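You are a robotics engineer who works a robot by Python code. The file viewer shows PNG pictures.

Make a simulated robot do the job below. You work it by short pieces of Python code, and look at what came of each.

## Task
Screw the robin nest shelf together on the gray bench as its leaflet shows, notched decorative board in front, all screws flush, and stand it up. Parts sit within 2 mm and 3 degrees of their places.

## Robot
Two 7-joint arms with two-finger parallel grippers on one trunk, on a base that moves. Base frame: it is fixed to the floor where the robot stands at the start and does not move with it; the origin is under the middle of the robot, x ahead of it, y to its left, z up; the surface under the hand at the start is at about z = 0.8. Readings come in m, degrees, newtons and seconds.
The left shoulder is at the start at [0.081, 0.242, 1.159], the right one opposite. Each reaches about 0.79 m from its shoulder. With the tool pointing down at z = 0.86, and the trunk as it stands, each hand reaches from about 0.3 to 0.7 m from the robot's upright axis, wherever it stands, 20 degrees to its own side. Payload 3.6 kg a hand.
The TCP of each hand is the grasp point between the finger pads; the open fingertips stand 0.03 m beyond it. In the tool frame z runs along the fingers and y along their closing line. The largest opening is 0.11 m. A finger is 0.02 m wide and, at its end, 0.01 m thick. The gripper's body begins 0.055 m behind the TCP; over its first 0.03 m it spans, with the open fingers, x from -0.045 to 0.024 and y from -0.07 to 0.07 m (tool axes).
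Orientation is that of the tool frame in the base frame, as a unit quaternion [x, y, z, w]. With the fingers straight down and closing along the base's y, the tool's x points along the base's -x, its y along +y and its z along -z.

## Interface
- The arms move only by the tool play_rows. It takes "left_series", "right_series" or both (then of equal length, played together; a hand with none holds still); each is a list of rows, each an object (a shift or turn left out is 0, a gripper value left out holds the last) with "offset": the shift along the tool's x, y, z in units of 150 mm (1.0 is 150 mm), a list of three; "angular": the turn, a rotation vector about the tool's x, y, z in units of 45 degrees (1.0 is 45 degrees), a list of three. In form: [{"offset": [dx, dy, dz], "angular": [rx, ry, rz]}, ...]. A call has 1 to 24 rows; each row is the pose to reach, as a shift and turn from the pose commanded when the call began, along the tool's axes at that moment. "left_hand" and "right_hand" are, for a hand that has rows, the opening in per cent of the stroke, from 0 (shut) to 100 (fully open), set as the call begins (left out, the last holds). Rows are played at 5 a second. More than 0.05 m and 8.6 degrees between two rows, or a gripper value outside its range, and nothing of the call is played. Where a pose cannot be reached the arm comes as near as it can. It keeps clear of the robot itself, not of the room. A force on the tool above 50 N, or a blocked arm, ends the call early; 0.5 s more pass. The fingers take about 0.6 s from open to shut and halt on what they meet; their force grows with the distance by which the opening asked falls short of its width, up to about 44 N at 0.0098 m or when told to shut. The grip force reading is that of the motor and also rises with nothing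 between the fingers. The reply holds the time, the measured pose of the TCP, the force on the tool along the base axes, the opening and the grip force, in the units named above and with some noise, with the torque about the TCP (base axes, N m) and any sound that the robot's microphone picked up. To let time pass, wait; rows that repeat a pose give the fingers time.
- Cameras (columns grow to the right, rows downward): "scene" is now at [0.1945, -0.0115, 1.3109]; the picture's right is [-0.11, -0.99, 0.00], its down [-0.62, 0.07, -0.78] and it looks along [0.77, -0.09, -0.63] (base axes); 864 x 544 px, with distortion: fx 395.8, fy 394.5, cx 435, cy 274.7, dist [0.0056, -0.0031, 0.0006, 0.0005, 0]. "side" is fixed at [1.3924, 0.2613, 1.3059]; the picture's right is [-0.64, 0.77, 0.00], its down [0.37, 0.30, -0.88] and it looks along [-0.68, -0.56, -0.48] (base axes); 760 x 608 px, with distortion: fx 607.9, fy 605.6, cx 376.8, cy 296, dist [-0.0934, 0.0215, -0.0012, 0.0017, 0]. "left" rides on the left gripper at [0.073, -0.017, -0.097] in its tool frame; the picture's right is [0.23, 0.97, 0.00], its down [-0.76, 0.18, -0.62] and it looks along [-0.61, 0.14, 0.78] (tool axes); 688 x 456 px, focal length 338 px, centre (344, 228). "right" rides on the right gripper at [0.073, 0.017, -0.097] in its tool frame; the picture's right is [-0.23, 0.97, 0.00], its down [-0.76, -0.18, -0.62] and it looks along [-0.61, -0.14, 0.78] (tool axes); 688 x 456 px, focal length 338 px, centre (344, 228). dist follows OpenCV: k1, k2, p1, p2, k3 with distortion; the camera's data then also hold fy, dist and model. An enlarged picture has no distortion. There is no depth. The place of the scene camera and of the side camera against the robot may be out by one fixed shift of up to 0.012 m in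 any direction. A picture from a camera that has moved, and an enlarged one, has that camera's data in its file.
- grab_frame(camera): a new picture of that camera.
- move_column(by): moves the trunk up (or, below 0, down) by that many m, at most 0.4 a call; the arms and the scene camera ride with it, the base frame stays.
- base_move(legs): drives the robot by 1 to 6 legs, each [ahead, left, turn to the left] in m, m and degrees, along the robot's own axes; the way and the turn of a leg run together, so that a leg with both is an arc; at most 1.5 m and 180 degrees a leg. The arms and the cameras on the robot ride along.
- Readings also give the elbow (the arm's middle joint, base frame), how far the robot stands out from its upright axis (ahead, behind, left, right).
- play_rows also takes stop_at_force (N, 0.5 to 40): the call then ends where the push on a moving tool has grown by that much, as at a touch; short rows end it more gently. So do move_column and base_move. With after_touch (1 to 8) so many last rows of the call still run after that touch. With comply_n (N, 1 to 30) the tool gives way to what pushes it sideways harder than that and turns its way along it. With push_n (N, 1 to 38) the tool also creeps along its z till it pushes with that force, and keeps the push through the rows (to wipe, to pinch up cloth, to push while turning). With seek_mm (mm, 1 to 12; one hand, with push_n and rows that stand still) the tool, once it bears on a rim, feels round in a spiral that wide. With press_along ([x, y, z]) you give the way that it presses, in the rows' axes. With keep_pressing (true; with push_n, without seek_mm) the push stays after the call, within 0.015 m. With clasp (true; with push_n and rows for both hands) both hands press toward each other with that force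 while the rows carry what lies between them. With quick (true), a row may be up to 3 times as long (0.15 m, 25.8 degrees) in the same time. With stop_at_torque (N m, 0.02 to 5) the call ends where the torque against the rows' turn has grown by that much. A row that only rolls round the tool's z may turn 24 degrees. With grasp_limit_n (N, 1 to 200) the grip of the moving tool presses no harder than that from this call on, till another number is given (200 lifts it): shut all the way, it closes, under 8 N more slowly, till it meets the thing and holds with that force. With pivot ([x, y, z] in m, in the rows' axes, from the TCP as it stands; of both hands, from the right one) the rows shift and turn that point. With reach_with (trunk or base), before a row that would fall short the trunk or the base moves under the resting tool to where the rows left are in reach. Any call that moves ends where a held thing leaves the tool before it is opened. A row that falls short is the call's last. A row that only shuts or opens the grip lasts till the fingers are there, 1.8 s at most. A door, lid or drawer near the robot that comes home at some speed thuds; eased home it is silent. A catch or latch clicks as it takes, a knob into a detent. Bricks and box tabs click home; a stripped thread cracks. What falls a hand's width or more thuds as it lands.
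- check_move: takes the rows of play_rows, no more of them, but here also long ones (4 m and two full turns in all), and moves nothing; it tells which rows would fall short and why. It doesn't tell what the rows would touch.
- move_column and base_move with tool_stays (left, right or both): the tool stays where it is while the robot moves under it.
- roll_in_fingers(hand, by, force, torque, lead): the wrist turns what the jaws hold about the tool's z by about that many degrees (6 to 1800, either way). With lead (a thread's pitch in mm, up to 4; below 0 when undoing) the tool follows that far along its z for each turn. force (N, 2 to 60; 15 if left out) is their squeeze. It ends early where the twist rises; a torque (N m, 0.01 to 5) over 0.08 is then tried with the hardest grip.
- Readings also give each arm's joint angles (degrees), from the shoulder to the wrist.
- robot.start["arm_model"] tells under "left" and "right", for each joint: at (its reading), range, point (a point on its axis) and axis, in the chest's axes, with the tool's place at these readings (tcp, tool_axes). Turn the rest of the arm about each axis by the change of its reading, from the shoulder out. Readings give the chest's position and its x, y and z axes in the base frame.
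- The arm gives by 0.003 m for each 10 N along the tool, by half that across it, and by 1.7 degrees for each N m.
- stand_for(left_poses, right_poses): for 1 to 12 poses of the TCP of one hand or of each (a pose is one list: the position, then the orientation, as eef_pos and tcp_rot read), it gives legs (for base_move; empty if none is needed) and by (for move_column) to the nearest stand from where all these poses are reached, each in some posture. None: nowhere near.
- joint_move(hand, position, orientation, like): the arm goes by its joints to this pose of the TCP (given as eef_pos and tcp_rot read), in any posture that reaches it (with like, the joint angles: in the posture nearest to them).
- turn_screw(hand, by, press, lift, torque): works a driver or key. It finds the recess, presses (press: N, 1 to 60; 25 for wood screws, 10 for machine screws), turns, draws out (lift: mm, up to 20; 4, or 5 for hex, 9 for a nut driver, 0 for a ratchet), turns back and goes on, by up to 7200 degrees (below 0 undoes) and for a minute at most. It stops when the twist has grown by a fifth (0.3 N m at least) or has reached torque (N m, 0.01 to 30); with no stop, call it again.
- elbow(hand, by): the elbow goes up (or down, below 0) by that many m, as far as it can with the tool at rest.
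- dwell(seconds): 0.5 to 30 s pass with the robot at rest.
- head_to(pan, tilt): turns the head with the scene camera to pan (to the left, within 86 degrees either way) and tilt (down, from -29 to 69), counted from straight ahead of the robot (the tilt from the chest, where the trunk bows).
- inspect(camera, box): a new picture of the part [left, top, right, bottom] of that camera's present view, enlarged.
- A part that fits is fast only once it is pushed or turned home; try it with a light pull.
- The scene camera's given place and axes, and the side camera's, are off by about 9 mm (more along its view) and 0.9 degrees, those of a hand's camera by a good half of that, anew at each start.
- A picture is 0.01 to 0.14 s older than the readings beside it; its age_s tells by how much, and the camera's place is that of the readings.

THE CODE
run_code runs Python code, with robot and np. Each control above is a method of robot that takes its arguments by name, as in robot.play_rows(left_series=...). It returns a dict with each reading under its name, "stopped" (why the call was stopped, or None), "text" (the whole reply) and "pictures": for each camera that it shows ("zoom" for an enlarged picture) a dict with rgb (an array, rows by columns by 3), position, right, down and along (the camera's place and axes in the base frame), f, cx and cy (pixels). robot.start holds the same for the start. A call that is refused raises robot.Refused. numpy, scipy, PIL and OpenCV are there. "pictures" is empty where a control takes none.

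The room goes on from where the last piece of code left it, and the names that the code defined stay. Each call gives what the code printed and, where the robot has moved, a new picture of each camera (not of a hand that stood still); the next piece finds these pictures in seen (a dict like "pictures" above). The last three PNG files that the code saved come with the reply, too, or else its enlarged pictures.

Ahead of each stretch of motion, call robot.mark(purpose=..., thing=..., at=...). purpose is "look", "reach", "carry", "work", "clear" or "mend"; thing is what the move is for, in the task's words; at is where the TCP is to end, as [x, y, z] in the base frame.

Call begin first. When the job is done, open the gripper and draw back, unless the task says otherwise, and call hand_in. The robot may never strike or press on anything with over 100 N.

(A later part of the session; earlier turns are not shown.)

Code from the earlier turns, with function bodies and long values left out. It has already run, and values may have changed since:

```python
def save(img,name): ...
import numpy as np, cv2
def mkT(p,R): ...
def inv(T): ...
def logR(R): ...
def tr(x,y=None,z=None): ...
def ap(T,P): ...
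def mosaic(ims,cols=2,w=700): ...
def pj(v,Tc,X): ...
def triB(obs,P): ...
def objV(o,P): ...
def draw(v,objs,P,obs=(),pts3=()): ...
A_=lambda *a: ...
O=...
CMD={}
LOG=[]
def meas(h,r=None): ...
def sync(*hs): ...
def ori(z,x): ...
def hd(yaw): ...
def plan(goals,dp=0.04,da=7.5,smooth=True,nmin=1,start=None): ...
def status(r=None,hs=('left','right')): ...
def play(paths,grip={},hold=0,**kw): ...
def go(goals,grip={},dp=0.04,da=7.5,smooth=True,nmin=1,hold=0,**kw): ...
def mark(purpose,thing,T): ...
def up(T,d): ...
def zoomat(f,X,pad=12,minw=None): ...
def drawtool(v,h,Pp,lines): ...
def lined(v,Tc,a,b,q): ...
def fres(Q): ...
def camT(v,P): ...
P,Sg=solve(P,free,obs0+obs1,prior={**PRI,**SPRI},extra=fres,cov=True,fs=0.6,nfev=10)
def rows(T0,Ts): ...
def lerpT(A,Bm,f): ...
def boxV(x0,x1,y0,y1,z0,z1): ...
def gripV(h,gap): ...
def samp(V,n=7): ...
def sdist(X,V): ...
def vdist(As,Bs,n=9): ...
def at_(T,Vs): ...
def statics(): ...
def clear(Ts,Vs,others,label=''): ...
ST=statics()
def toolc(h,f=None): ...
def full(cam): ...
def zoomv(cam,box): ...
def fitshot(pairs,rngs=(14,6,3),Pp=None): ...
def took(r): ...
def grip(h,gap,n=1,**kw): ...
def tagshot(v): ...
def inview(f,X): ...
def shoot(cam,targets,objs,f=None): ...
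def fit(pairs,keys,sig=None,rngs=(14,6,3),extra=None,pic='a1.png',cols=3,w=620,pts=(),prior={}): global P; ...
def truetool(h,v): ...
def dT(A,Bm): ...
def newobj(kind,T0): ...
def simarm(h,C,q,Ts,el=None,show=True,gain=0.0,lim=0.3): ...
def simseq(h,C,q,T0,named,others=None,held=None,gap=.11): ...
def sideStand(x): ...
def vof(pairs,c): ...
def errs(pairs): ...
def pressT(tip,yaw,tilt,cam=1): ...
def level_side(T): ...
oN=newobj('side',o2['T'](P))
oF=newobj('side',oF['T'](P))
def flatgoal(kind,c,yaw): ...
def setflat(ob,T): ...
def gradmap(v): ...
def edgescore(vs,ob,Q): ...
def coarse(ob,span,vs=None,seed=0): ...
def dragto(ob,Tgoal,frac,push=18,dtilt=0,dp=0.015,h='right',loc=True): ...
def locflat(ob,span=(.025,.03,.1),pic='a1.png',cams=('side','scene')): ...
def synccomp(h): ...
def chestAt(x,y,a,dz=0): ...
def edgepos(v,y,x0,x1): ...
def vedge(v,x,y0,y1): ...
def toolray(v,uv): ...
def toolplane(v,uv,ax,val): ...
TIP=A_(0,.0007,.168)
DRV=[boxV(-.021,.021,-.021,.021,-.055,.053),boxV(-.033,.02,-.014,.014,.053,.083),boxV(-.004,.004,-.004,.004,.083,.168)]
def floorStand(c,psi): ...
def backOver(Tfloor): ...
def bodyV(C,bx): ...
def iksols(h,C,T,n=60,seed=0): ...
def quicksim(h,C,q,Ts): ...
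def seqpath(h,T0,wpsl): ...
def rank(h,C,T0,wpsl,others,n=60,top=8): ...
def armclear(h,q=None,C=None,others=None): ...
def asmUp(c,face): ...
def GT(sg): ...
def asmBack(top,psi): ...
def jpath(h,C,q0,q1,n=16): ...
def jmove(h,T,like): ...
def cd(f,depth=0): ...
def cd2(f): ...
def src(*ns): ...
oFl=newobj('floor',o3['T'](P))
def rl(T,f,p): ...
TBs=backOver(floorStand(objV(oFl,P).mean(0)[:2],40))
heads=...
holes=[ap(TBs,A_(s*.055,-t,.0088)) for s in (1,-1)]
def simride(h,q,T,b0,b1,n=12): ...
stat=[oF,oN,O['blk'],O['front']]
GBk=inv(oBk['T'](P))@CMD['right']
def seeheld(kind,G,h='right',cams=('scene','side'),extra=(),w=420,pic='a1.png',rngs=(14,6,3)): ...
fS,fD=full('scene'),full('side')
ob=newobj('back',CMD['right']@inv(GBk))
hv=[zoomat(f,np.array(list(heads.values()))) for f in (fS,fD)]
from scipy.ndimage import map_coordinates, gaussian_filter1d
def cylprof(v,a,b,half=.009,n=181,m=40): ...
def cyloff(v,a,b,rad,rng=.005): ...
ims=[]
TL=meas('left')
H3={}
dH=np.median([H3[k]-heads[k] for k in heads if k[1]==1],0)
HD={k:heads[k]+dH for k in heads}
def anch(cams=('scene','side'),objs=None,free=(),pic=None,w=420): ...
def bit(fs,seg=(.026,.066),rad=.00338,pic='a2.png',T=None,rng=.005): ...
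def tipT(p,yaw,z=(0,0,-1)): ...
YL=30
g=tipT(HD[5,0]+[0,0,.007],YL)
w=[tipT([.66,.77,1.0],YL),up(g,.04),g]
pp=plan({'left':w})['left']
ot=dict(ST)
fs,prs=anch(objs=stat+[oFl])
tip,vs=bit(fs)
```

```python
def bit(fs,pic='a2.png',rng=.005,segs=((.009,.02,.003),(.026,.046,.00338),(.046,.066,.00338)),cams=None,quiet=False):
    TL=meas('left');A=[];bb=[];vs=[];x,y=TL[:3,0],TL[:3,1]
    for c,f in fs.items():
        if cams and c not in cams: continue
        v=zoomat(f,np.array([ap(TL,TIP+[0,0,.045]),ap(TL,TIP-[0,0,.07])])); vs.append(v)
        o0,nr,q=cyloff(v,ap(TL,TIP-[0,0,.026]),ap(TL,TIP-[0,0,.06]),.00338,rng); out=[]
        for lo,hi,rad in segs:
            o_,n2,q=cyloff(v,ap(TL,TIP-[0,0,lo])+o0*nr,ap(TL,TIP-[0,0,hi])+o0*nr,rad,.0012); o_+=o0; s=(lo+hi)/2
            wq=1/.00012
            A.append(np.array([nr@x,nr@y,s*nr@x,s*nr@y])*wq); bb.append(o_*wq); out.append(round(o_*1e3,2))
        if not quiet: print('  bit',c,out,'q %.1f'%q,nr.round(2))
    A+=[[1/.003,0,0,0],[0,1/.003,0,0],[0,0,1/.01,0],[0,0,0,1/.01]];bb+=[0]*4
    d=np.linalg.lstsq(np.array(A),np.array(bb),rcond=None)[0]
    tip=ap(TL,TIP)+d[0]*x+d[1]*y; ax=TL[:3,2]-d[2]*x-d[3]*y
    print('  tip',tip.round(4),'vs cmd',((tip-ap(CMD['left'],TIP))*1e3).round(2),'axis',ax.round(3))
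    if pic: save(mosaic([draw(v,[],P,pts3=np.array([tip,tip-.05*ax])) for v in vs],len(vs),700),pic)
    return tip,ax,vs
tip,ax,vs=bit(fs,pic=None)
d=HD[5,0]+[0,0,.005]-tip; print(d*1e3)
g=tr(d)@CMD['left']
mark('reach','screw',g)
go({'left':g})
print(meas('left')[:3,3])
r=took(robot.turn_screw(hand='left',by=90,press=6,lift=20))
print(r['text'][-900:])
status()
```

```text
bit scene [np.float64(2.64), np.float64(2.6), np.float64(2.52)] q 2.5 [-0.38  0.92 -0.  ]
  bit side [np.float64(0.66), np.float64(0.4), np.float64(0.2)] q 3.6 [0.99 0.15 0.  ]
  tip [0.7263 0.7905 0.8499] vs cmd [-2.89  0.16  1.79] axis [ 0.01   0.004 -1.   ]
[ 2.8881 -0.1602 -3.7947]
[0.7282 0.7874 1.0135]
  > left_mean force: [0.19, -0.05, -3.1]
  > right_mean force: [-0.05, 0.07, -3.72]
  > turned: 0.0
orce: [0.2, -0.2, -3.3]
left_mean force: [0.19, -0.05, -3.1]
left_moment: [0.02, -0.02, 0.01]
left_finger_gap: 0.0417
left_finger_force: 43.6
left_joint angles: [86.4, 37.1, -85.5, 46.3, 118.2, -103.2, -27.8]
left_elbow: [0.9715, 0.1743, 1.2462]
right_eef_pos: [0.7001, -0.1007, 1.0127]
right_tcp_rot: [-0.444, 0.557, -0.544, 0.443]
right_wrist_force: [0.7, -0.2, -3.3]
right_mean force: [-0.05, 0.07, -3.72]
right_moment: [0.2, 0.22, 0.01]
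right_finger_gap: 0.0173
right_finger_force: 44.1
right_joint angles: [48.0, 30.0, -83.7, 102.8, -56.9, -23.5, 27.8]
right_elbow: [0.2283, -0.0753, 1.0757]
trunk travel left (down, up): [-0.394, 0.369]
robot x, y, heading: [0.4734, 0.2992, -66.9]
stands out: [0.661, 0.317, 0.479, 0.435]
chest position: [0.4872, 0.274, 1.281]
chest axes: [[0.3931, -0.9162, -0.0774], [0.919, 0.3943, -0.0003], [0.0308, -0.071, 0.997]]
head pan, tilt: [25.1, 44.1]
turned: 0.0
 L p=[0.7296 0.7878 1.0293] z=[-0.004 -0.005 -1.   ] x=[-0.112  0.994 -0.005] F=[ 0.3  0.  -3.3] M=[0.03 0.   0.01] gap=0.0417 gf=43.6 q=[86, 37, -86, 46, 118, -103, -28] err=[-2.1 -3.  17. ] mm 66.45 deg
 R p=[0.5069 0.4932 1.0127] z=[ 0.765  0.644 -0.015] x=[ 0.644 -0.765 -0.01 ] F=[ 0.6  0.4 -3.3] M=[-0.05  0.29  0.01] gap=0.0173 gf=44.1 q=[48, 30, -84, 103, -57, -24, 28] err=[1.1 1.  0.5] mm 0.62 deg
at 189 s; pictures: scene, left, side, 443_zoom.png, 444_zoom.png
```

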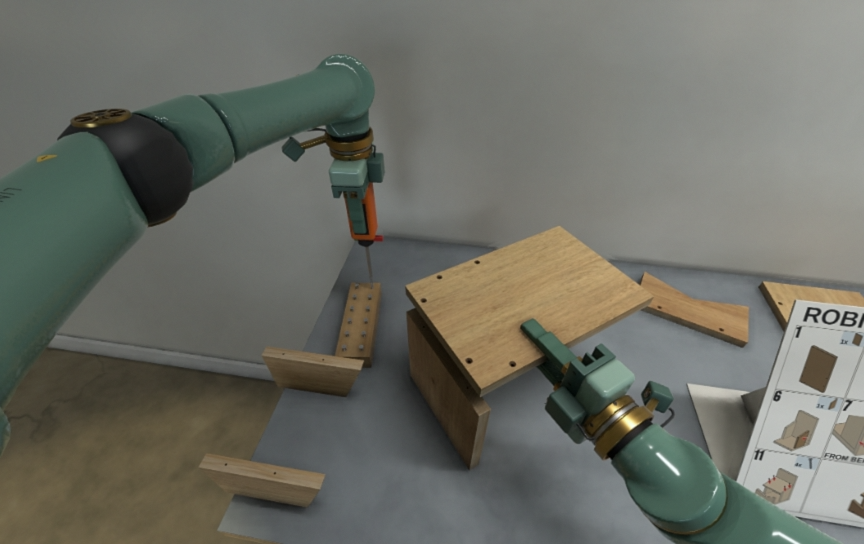

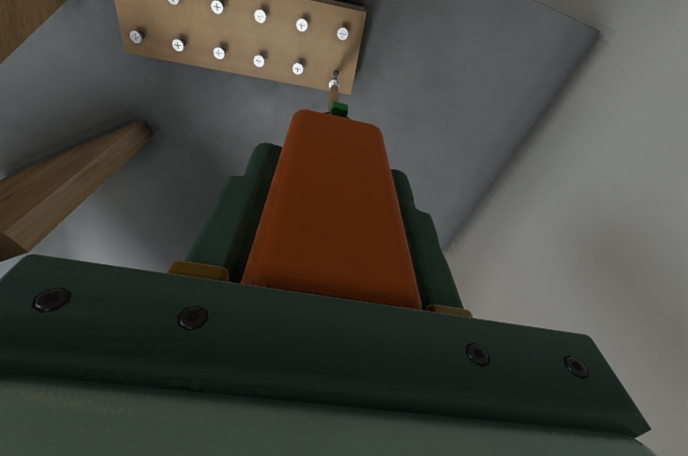

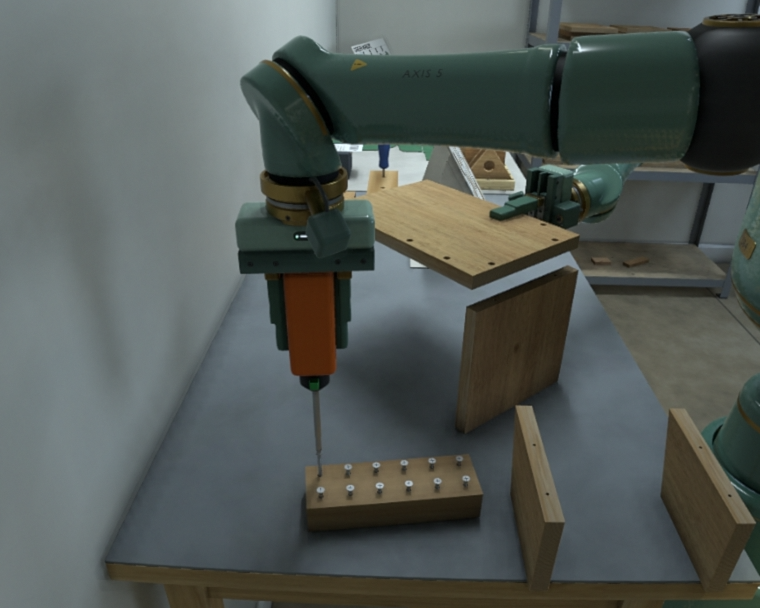

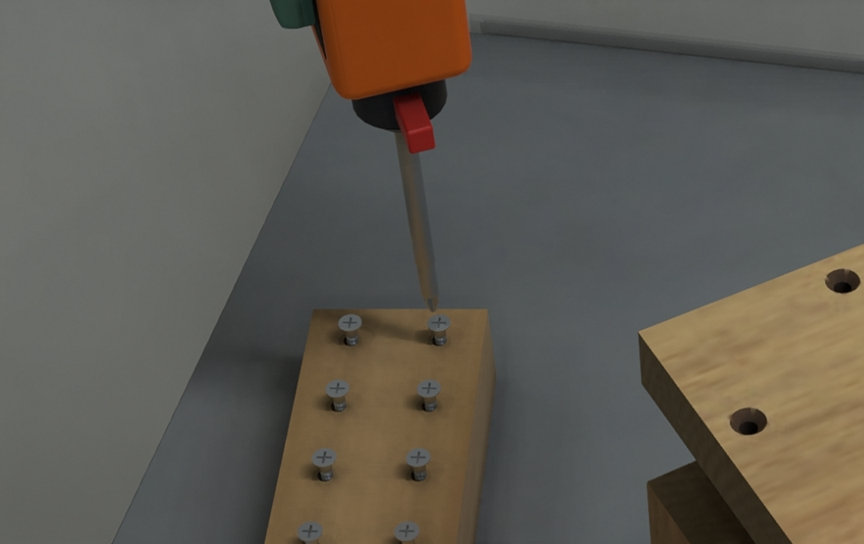

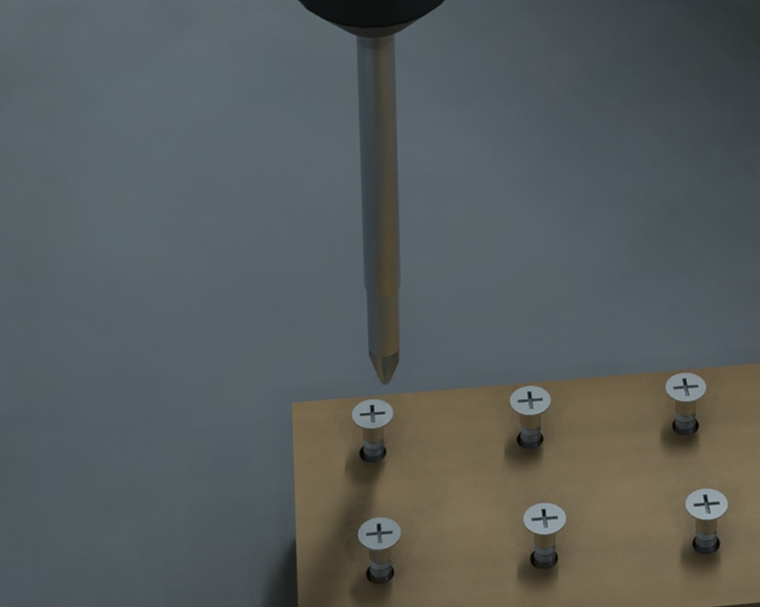

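```python
print(LOG[-1]['text'][:500])
sync('left')
fs,prs=anch(objs=stat+[oFl])
tip,ax,vs=bit(fs)
print((tip-HD[5,0])*1e3)
```

```text
time_s: 189.1
left_eef_pos: [1.0693, -0.0974, 1.0293]
left_tcp_rot: [0.927, 0.375, -0.003, -0.001]
left_wrist_force: [0.2, -0.2, -3.3]
left_mean force: [0.19, -0.05, -3.1]
left_moment: [0.02, -0.02, 0.01]
left_finger_gap: 0.0417
left_finger_force: 43.6
left_joint angles: [86.4, 37.1, -85.5, 46.3, 118.2, -103.2, -27.8]
left_elbow: [0.9715, 0.1743, 1.2462]
right_eef_pos: [0.7001, -0.1007, 1.0127]
right_tcp_rot: [-0.444, 0.557, -0.544, 0.443]
right_wrist_force: [0.7, -0.2, -3.3]
right_mean force: [
sc:385/0.26 sc:235/0.42 sc:459/0.39 sc:389/0.21 si:465/0.38 si:433/0.25 si:225/1.10 si:371/0.31
  shot56_scene [ 2.1  0.7 -0.3  0.8 -2.8  1. ] +- [0.1 0.1 0.1 0.2 0.2 0.2]
  bit scene [np.float64(1.14), np.float64(0.88), np.float64(0.64)] q 2.5 [-0.38  0.93 -0.  ]
  bit side [np.float64(-0.26), np.float64(-0.26), np.float64(-0.26)] q 3.7 [ 0.99  0.16 -0.  ]
  tip [0.7292 0.7881 0.8613] vs cmd [-0.47  1.16 -0.  ] axis [-0.006  0.005 -1.   ]
[ 0.085  -2.2143 20.1932]
at 189 s; pictures: a2.png
```

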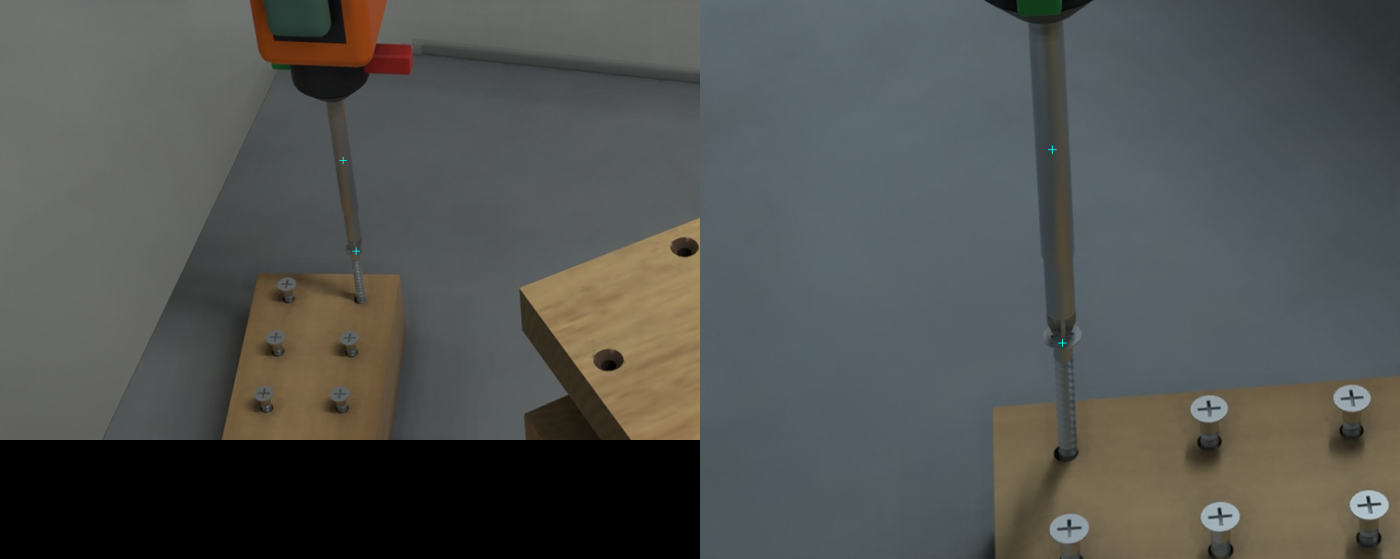

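```python
oK=O['blk']; old=P['blk0'].copy()
HL={k:ap(inv(oK['T'](P)),HD[k]) for k in HD}
fs,prs=anch(objs=stat+[oFl],free=[oK],pic='a1.png')
print((P['blk0']-old)*1e3)
def head(k): return ap(oK['T'](P),HL[k])
tip,ax,vs=bit(fs,pic=None); print((tip-head((5,0)))*1e3)
```

```text
sc:385/0.14 sc:235/0.34 sc:459/0.15 sc:389/0.14 si:460/0.22 si:435/0.26 si:288/0.11 si:371/0.33
  shot56_scene [ 1.2  0.3 -0.7  0.2 -1.1  0.8] +- [0.1 0.1 0.1 0.2 0.2 0.2]
  blk0 [652.98 792.28 160.78] +- [0.02 0.03 0.33]
[  0.2172  -0.945  -10.1126]
  bit scene [np.float64(0.8), np.float64(0.58), np.float64(0.4)] q 2.4 [-0.38  0.93 -0.  ]
  bit side [np.float64(-0.26), np.float64(-0.26), np.float64(-0.26)] q 3.7 [ 0.99  0.16 -0.  ]
  tip [0.7293 0.7878 0.8613] vs cmd [-0.4   0.79 -0.  ] axis [-0.005  0.003 -1.   ]
[-0.0349 -0.8651 20.1949]
at 189 s; pictures: a1.png
```

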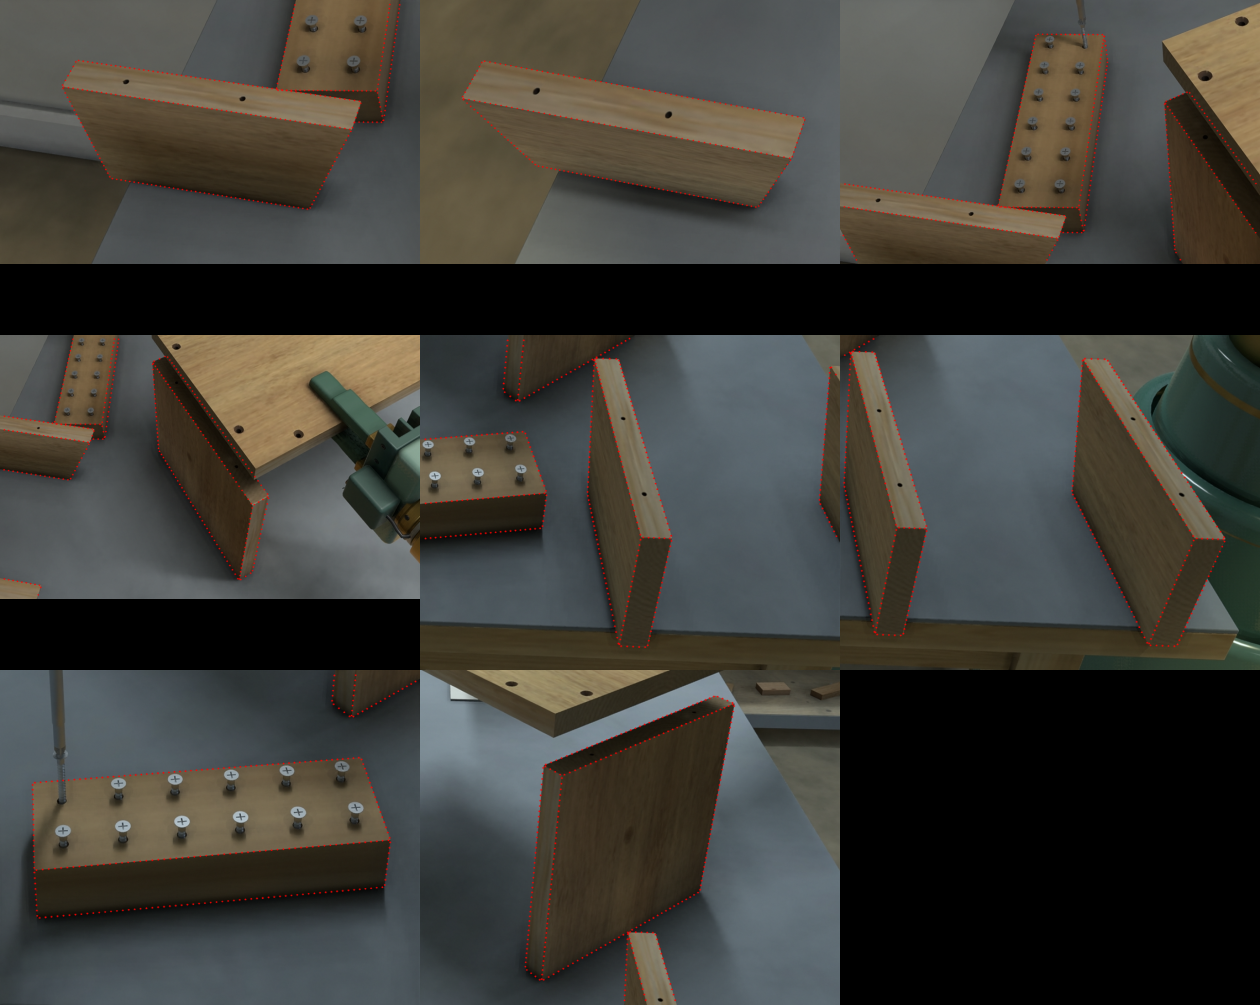

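```python
stat=[oF,oN]
def seeB(ob0=None,G=None,free=(),fixed=(),pic=None,kind='back',h='right',cams=('scene','side'),w=420):
    ob=newobj(kind,CMD[h]@inv(G)) if ob0 is None else newobj(kind,ob0)
    fs,prs=anch(cams,objs=stat+list(fixed)+list(free)+[ob],free=[ob]+list(free),pic=pic,w=w)
    return ob,fs,prs
ob,fs,prs=seeB(ob['T'](P),fixed=[oFl,oK])
Tb=ob['T'](P)
gR=up(TBs,.003)@inv(Tb)@CMD['right']
print(dT(gR,CMD['right']))
L0=CMD['left']; YL=96
mark('carry','screw',tipT(holes[1]+[0,0,.06],YL))
go({'left':up(L0,.026)},dp=.009)
wl=[up(L0,.09),tipT([.66,.745,1.055],YL),tipT([.58,.675,1.075],YL),tipT(holes[1]+[0,0,.06],YL)]
pl=plan({'left':wl},dp=.03)['left']
pr=[lerpT(CMD['right'],gR,min(1,(i+1)/6)) for i in range(len(pl))]
ot=dict(ST);ot['back']=[objV(ob,P)]
SCR=[boxV(-.004,.004,-.004,.005,.165,.21)]
clear(pl,SCR,ot,'screw');clear(pl,gripV('left',.042)+DRV,ot)
play({'left':pl,'right':pr});status()
ob,fs,prs=seeB(up(TBs,.003),fixed=[oFl,oK],pic='a1.png')
print('back vs target',dT(ob['T'](P),TBs))
tip,ax,vs=bit(fs)
```

```text
sc:385/0.14 sc:235/0.32 sc:574/0.12 sc:586/0.16 sc:474/0.09 si:464/0.26 si:431/0.27 si:510/0.23 si:288/0.12 si:402/0.18
  shot56_scene [ 1.1  0.4 -0.6  0.2 -1.1  0.7] +- [0.1 0.1 0.1 0.1 0.1 0.1]
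  back_17 [ 2.78 -0.39 -0.62 -0.09  0.52  0.6 ] +- [0.04 0.04 0.04 0.26 0.36 0.25]
dp [ -6.36  -1.51 -26.49] mm, dr [ 0.12 -0.99  0.55] deg
clear screw 13 {'bench': '75@0', 'wall': '201@0', 'leaflet': '436@12', 'blk': '31@0', 'dblk': '688@12', 'back': '-7@12'}
clear  13 {'bench': '117@0', 'wall': '143@0', 'leaflet': '416@12', 'blk': '73@0', 'dblk': '697@12', 'back': '31@12'}
 L p=[0.5407 0.6464 1.2159] z=[-0.002 -0.006 -1.   ] x=[-0.104  0.995 -0.006] F=[-0.4  0.1 -4.4] M=[ 0.01  0.03 -0.04] gap=0.0417 gf=43.2 q=[114, 43, -94, 102, 147, -119, 30] err=[-1.1  1.4 -1.6] mm 0.34 deg
 R p=[0.5007 0.4907 0.9863] z=[0.759 0.651 0.001] x=[ 0.651 -0.759 -0.003] F=[ 0.6  0.2 -3.6] M=[-0.04  0.29  0.01] gap=0.0173 gf=44.0 q=[42, 29, -80, 98, -76, -20, 40] err=[ 1.3 -0.   0.6] mm 0.72 deg
sc:383/0.17 sc:237/0.30 sc:583/0.12 sc:580/0.18 sc:494/0.09 si:454/0.27 si:431/0.26 si:514/0.31 si:284/0.12 si:424/0.25
  shot57_scene [ 1.2  0.6 -0.6  0.5 -1.3  1. ] +- [0.1 0.1 0.1 0.2 0.2 0.2]
  back_18 [0.42 0.17 0.4  0.81 1.26 0.84] +- [0.04 0.04 0.04 0.27 0.33 0.24]
back vs target dp [0.32 0.1  3.6 ] mm, dr [0.05 0.07 0.05] deg
  bit scene [np.float64(0.08), np.float64(-0.2), np.float64(-0.42)] q 3.1 [-0.21  0.98 -0.01]
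  bit side [np.float64(-0.02), np.float64(-0.04), np.float64(-0.04)] q 4.4 [ 0.98 -0.18 -0.  ]
  tip [0.5412 0.6457 1.0479] vs cmd [-1.38  0.56 -1.63] axis [ 0.     0.005 -1.   ]
at 193 s; pictures: scene, right, left, side, a1.png, a2.png
```

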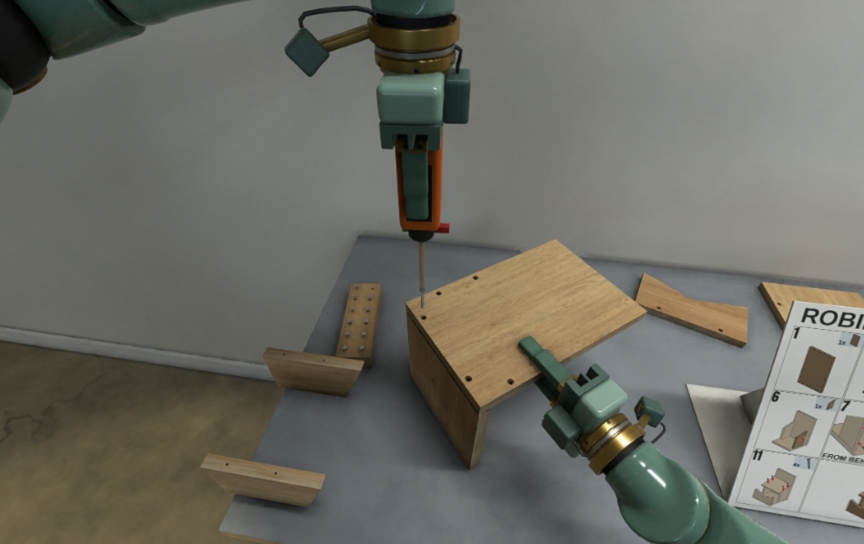

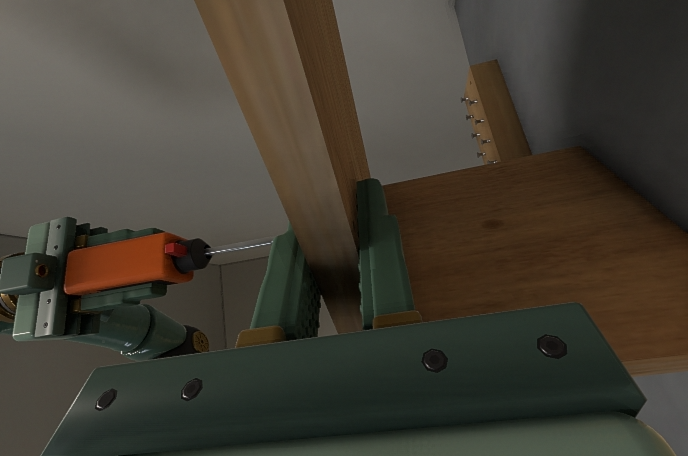

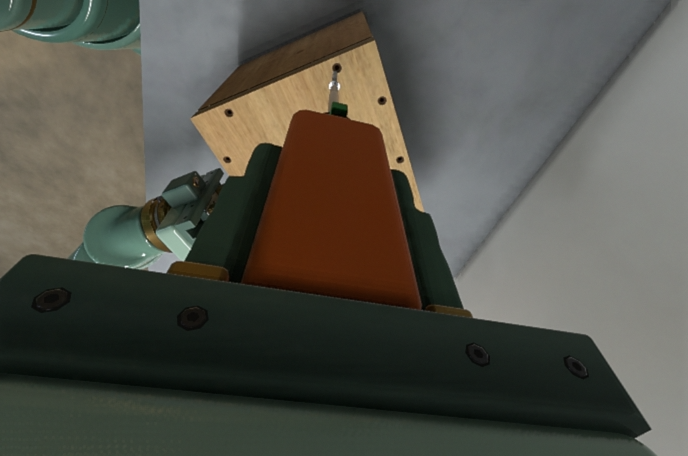

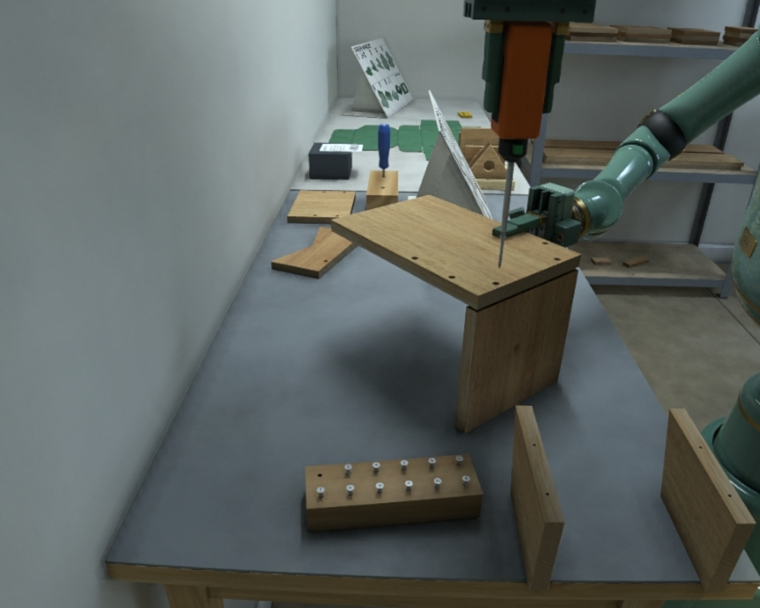

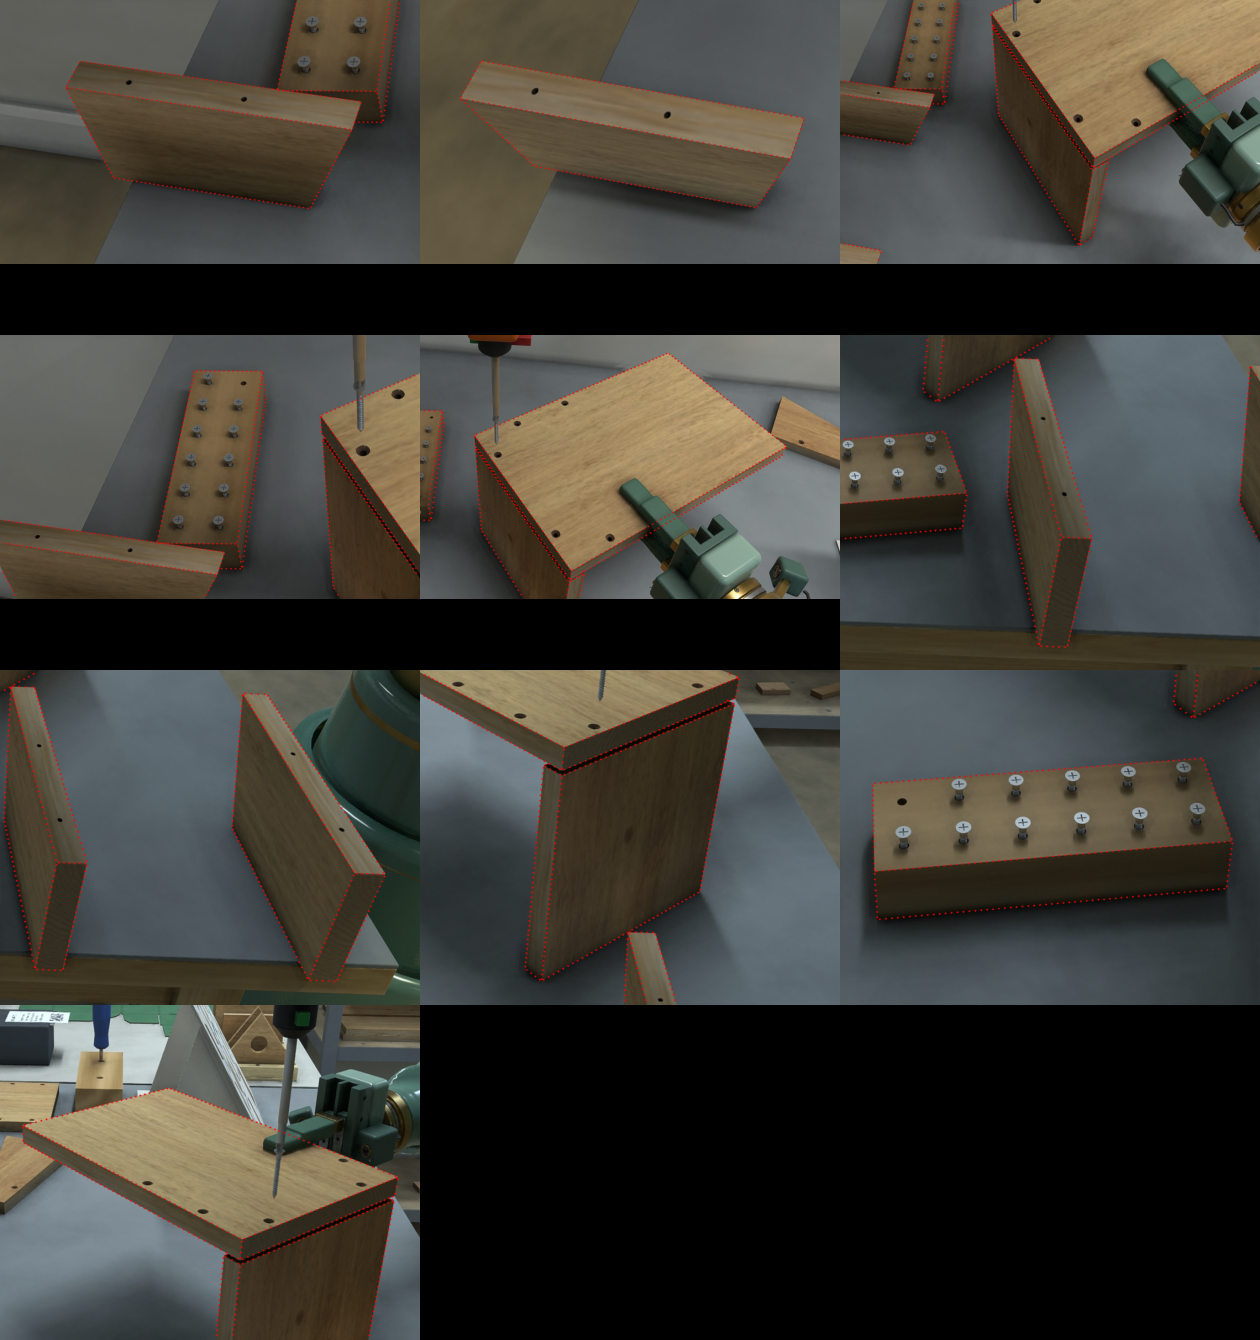

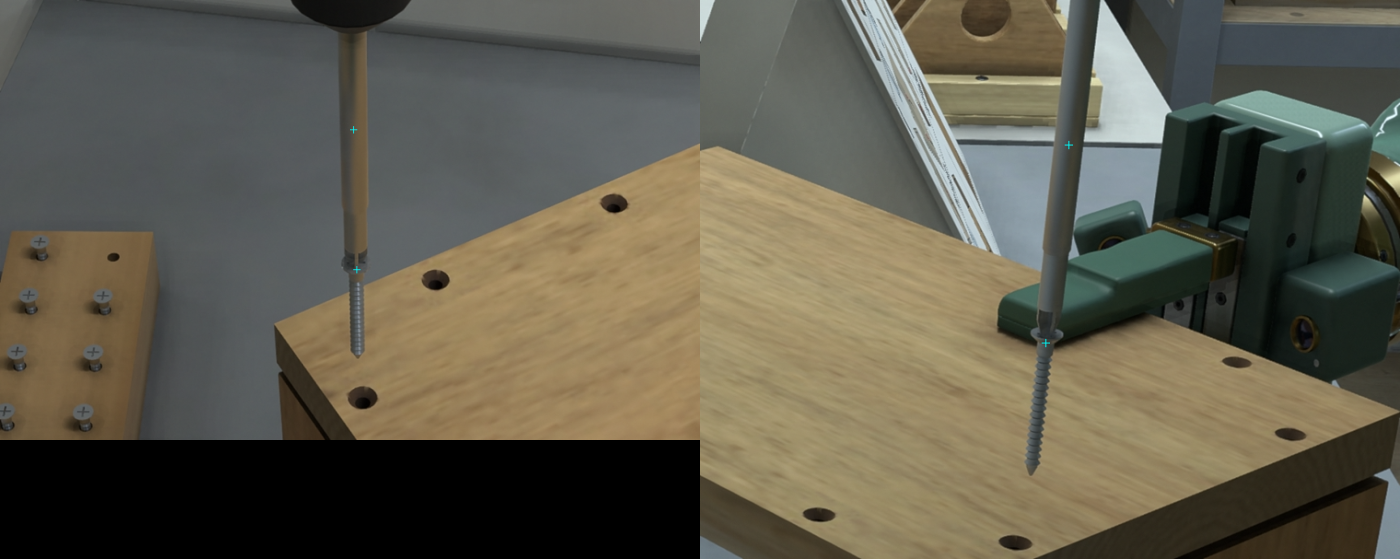

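```python
res=triB([(vs[0],np.array([357,358])*864/700),(vs[1],np.array([331,475])*760/700)],P); print(res, (res[0]-tip)*1e3)
SL=float(np.linalg.norm(res[0]-tip))
gR=up(TBs,-.0006)@inv(ob['T'](P))@CMD['right']
mark('carry','back board',gR)
go({'right':gR},nmin=3,hold=1);status(hs=['right'])
ob,fs,prs=seeB(TBs,fixed=[oK],free=[oFl],pic=None)
def relB(ob):
    Tf=backOver(oFl['T'](P)); E=inv(Tf)@ob['T'](P)
    print('back vs floor (x,y,u) at holes',[((ap(E,A_(s*.055,0,.0088))-A_(s*.055,0,.0088))*1e3).round(2).tolist() for s in (1,-1)],'rot',np.degrees(logR(E[:3,:3])).round(2),'| vs TBs',dT(ob['T'](P),TBs))
relB(ob)
cs=[ap(TBs,A_(s*.0925,0,0)) for s in (1,-1)]
zz=[zoomat(fs[c],np.array([p+[0,0,.015],p-[0,0,.015]]),pad=4) for c in fs for p in cs]
save(mosaic([z['rgb'] for z in zz],2,700),'a1.png')
```

```text
(array([0.541 , 0.6462, 1.0126]), array([0., 0.])) [ -0.1617   0.4414 -35.3472]
 R p=[0.5015 0.4902 0.9826] z=[0.759 0.651 0.005] x=[ 0.651 -0.759 -0.003] F=[-0.1 -0.4 -0.3] M=[0.07 0.45 0.04] gap=0.0173 gf=43.8 q=[42, 28, -80, 97, -80, -20, 44] err=[ 2.5 -0.4  1. ] mm 0.77 deg
sc:384/0.16 sc:238/0.40 sc:583/0.22 sc:583/0.17 sc:489/0.09 si:453/0.27 si:430/0.26 si:284/0.12 si:510/0.20 si:429/0.16
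  shot58_scene [ 0.8  0.3 -0.6  0.1 -0.9  0.3] +- [0.1 0.1 0.1 0.2 0.2 0.2]
  back_19 [ 0.55  0.63  0.05  6.4  -2.42  1.77] +- [0.04 0.05 0.04 0.26 0.32 0.25]
  floor_13 [ 0.12 -0.06 -0.03  2.34  0.99  0.67] +- [0.03 0.04 0.07 0.52 0.41 0.28]
back vs floor (x,y,u) at holes [[-0.64, -0.79, -0.05], [-0.64, -1.34, -0.2]] rot [-0.16 -0.08  0.29] | vs TBs dp [0.38 0.52 0.52] mm, dr [ 0.37 -0.14  0.1 ] deg
at 194 s; pictures: scene, right, side, a1.png
```

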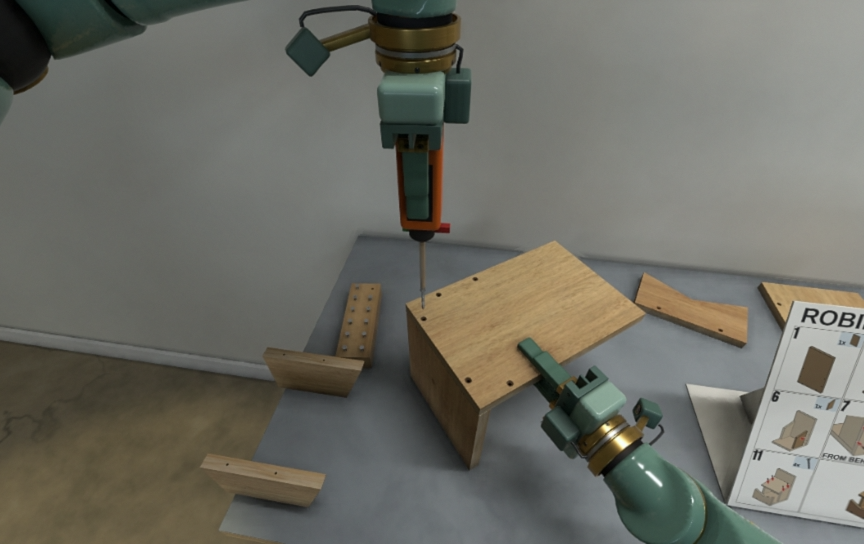

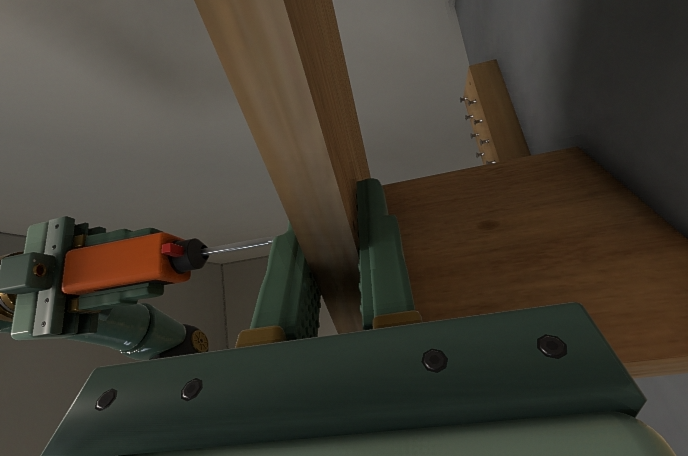

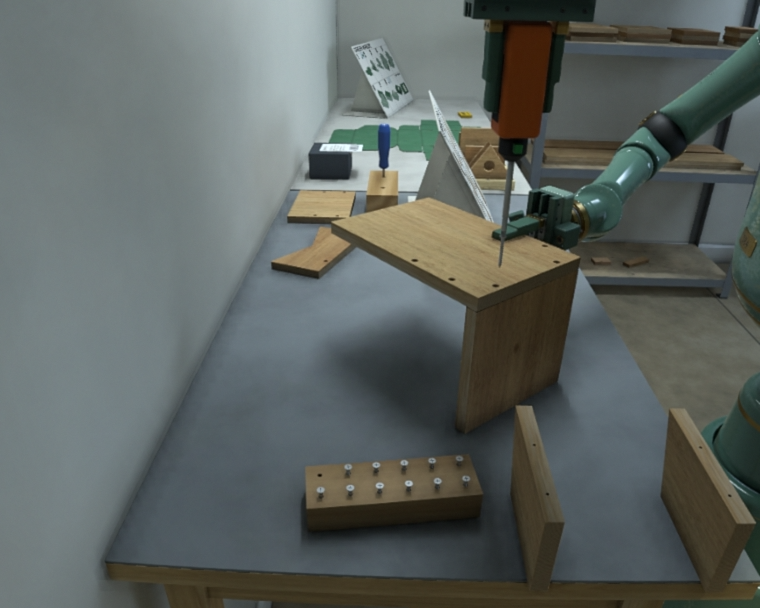

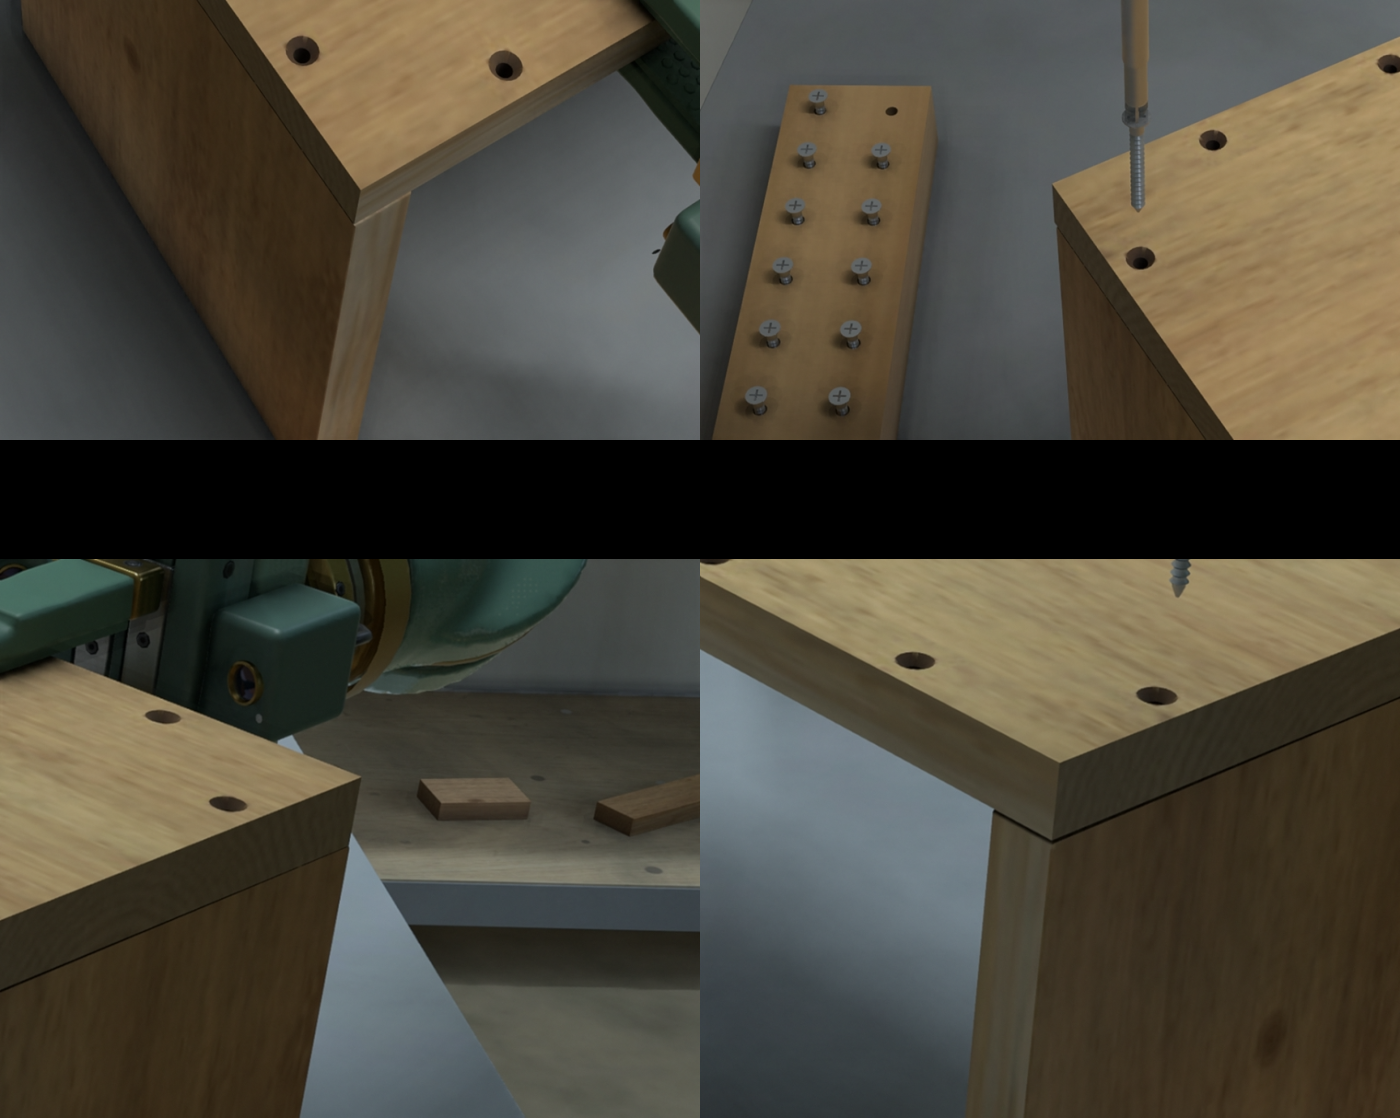

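```python
Tb=ob['T'](P)
# wanted: level, same height at the near corner
Tw=up(TBs,.0002)
D=Tw@inv(Tb); print(dT(Tw,Tb))
gR=up(D@CMD['right'],.0001)
mark('carry','back board',gR)
play({'right':[up(lerpT(CMD['right'],gR,.5),.0009),up(gR,.0009),gR,gR]})
status(hs=['right'])
ob,fs,prs=seeB(TBs,fixed=[oK],free=[oFl],pic=None)
relB(ob)
zz=[zoomat(fs[c],np.array([p+[0,0,.015],p-[0,0,.015]]),pad=4) for c in fs for p in cs]
save(mosaic([z['rgb'] for z in zz],2,700),'a1.png')
```

```text
dp [-0.38 -0.52 -0.32] mm, dr [-0.37  0.14 -0.1 ] deg
 R p=[0.5003 0.4897 0.9832] z=[ 0.758  0.652 -0.001] x=[ 0.652 -0.758  0.008] F=[ 0.  -0.8 -1.7] M=[0.09 0.21 0.  ] gap=0.0173 gf=43.9 q=[42, 29, -80, 98, -78, -20, 41] err=[ 1.9 -0.5  1. ] mm 0.27 deg
sc:384/0.16 sc:237/0.37 sc:578/0.20 sc:574/0.16 sc:480/0.08 si:453/0.25 si:432/0.26 si:284/0.13 si:509/0.21 si:419/0.18
  shot59_scene [ 0.8  0.3 -0.5  0.2 -0.9  0.2] +- [0.1 0.1 0.1 0.2 0.2 0.2]
  back_20 [-0.84 -0.01  0.89 -5.01 -3.89  0.43] +- [0.04 0.05 0.04 0.27 0.32 0.26]
  floor_13 [-0.06  0.13 -0.   -0.21 -0.47  0.61] +- [0.03 0.04 0.1  0.56 0.41 0.29]
back vs floor (x,y,u) at holes [[0.74, -0.63, 0.07], [0.74, -0.55, 0.06]] rot [ 0.23 -0.01 -0.04] | vs TBs dp [-0.85 -0.09 -0.01] mm, dr [-0.29 -0.22  0.02] deg
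at 195 s; pictures: scene, side, a1.png
```

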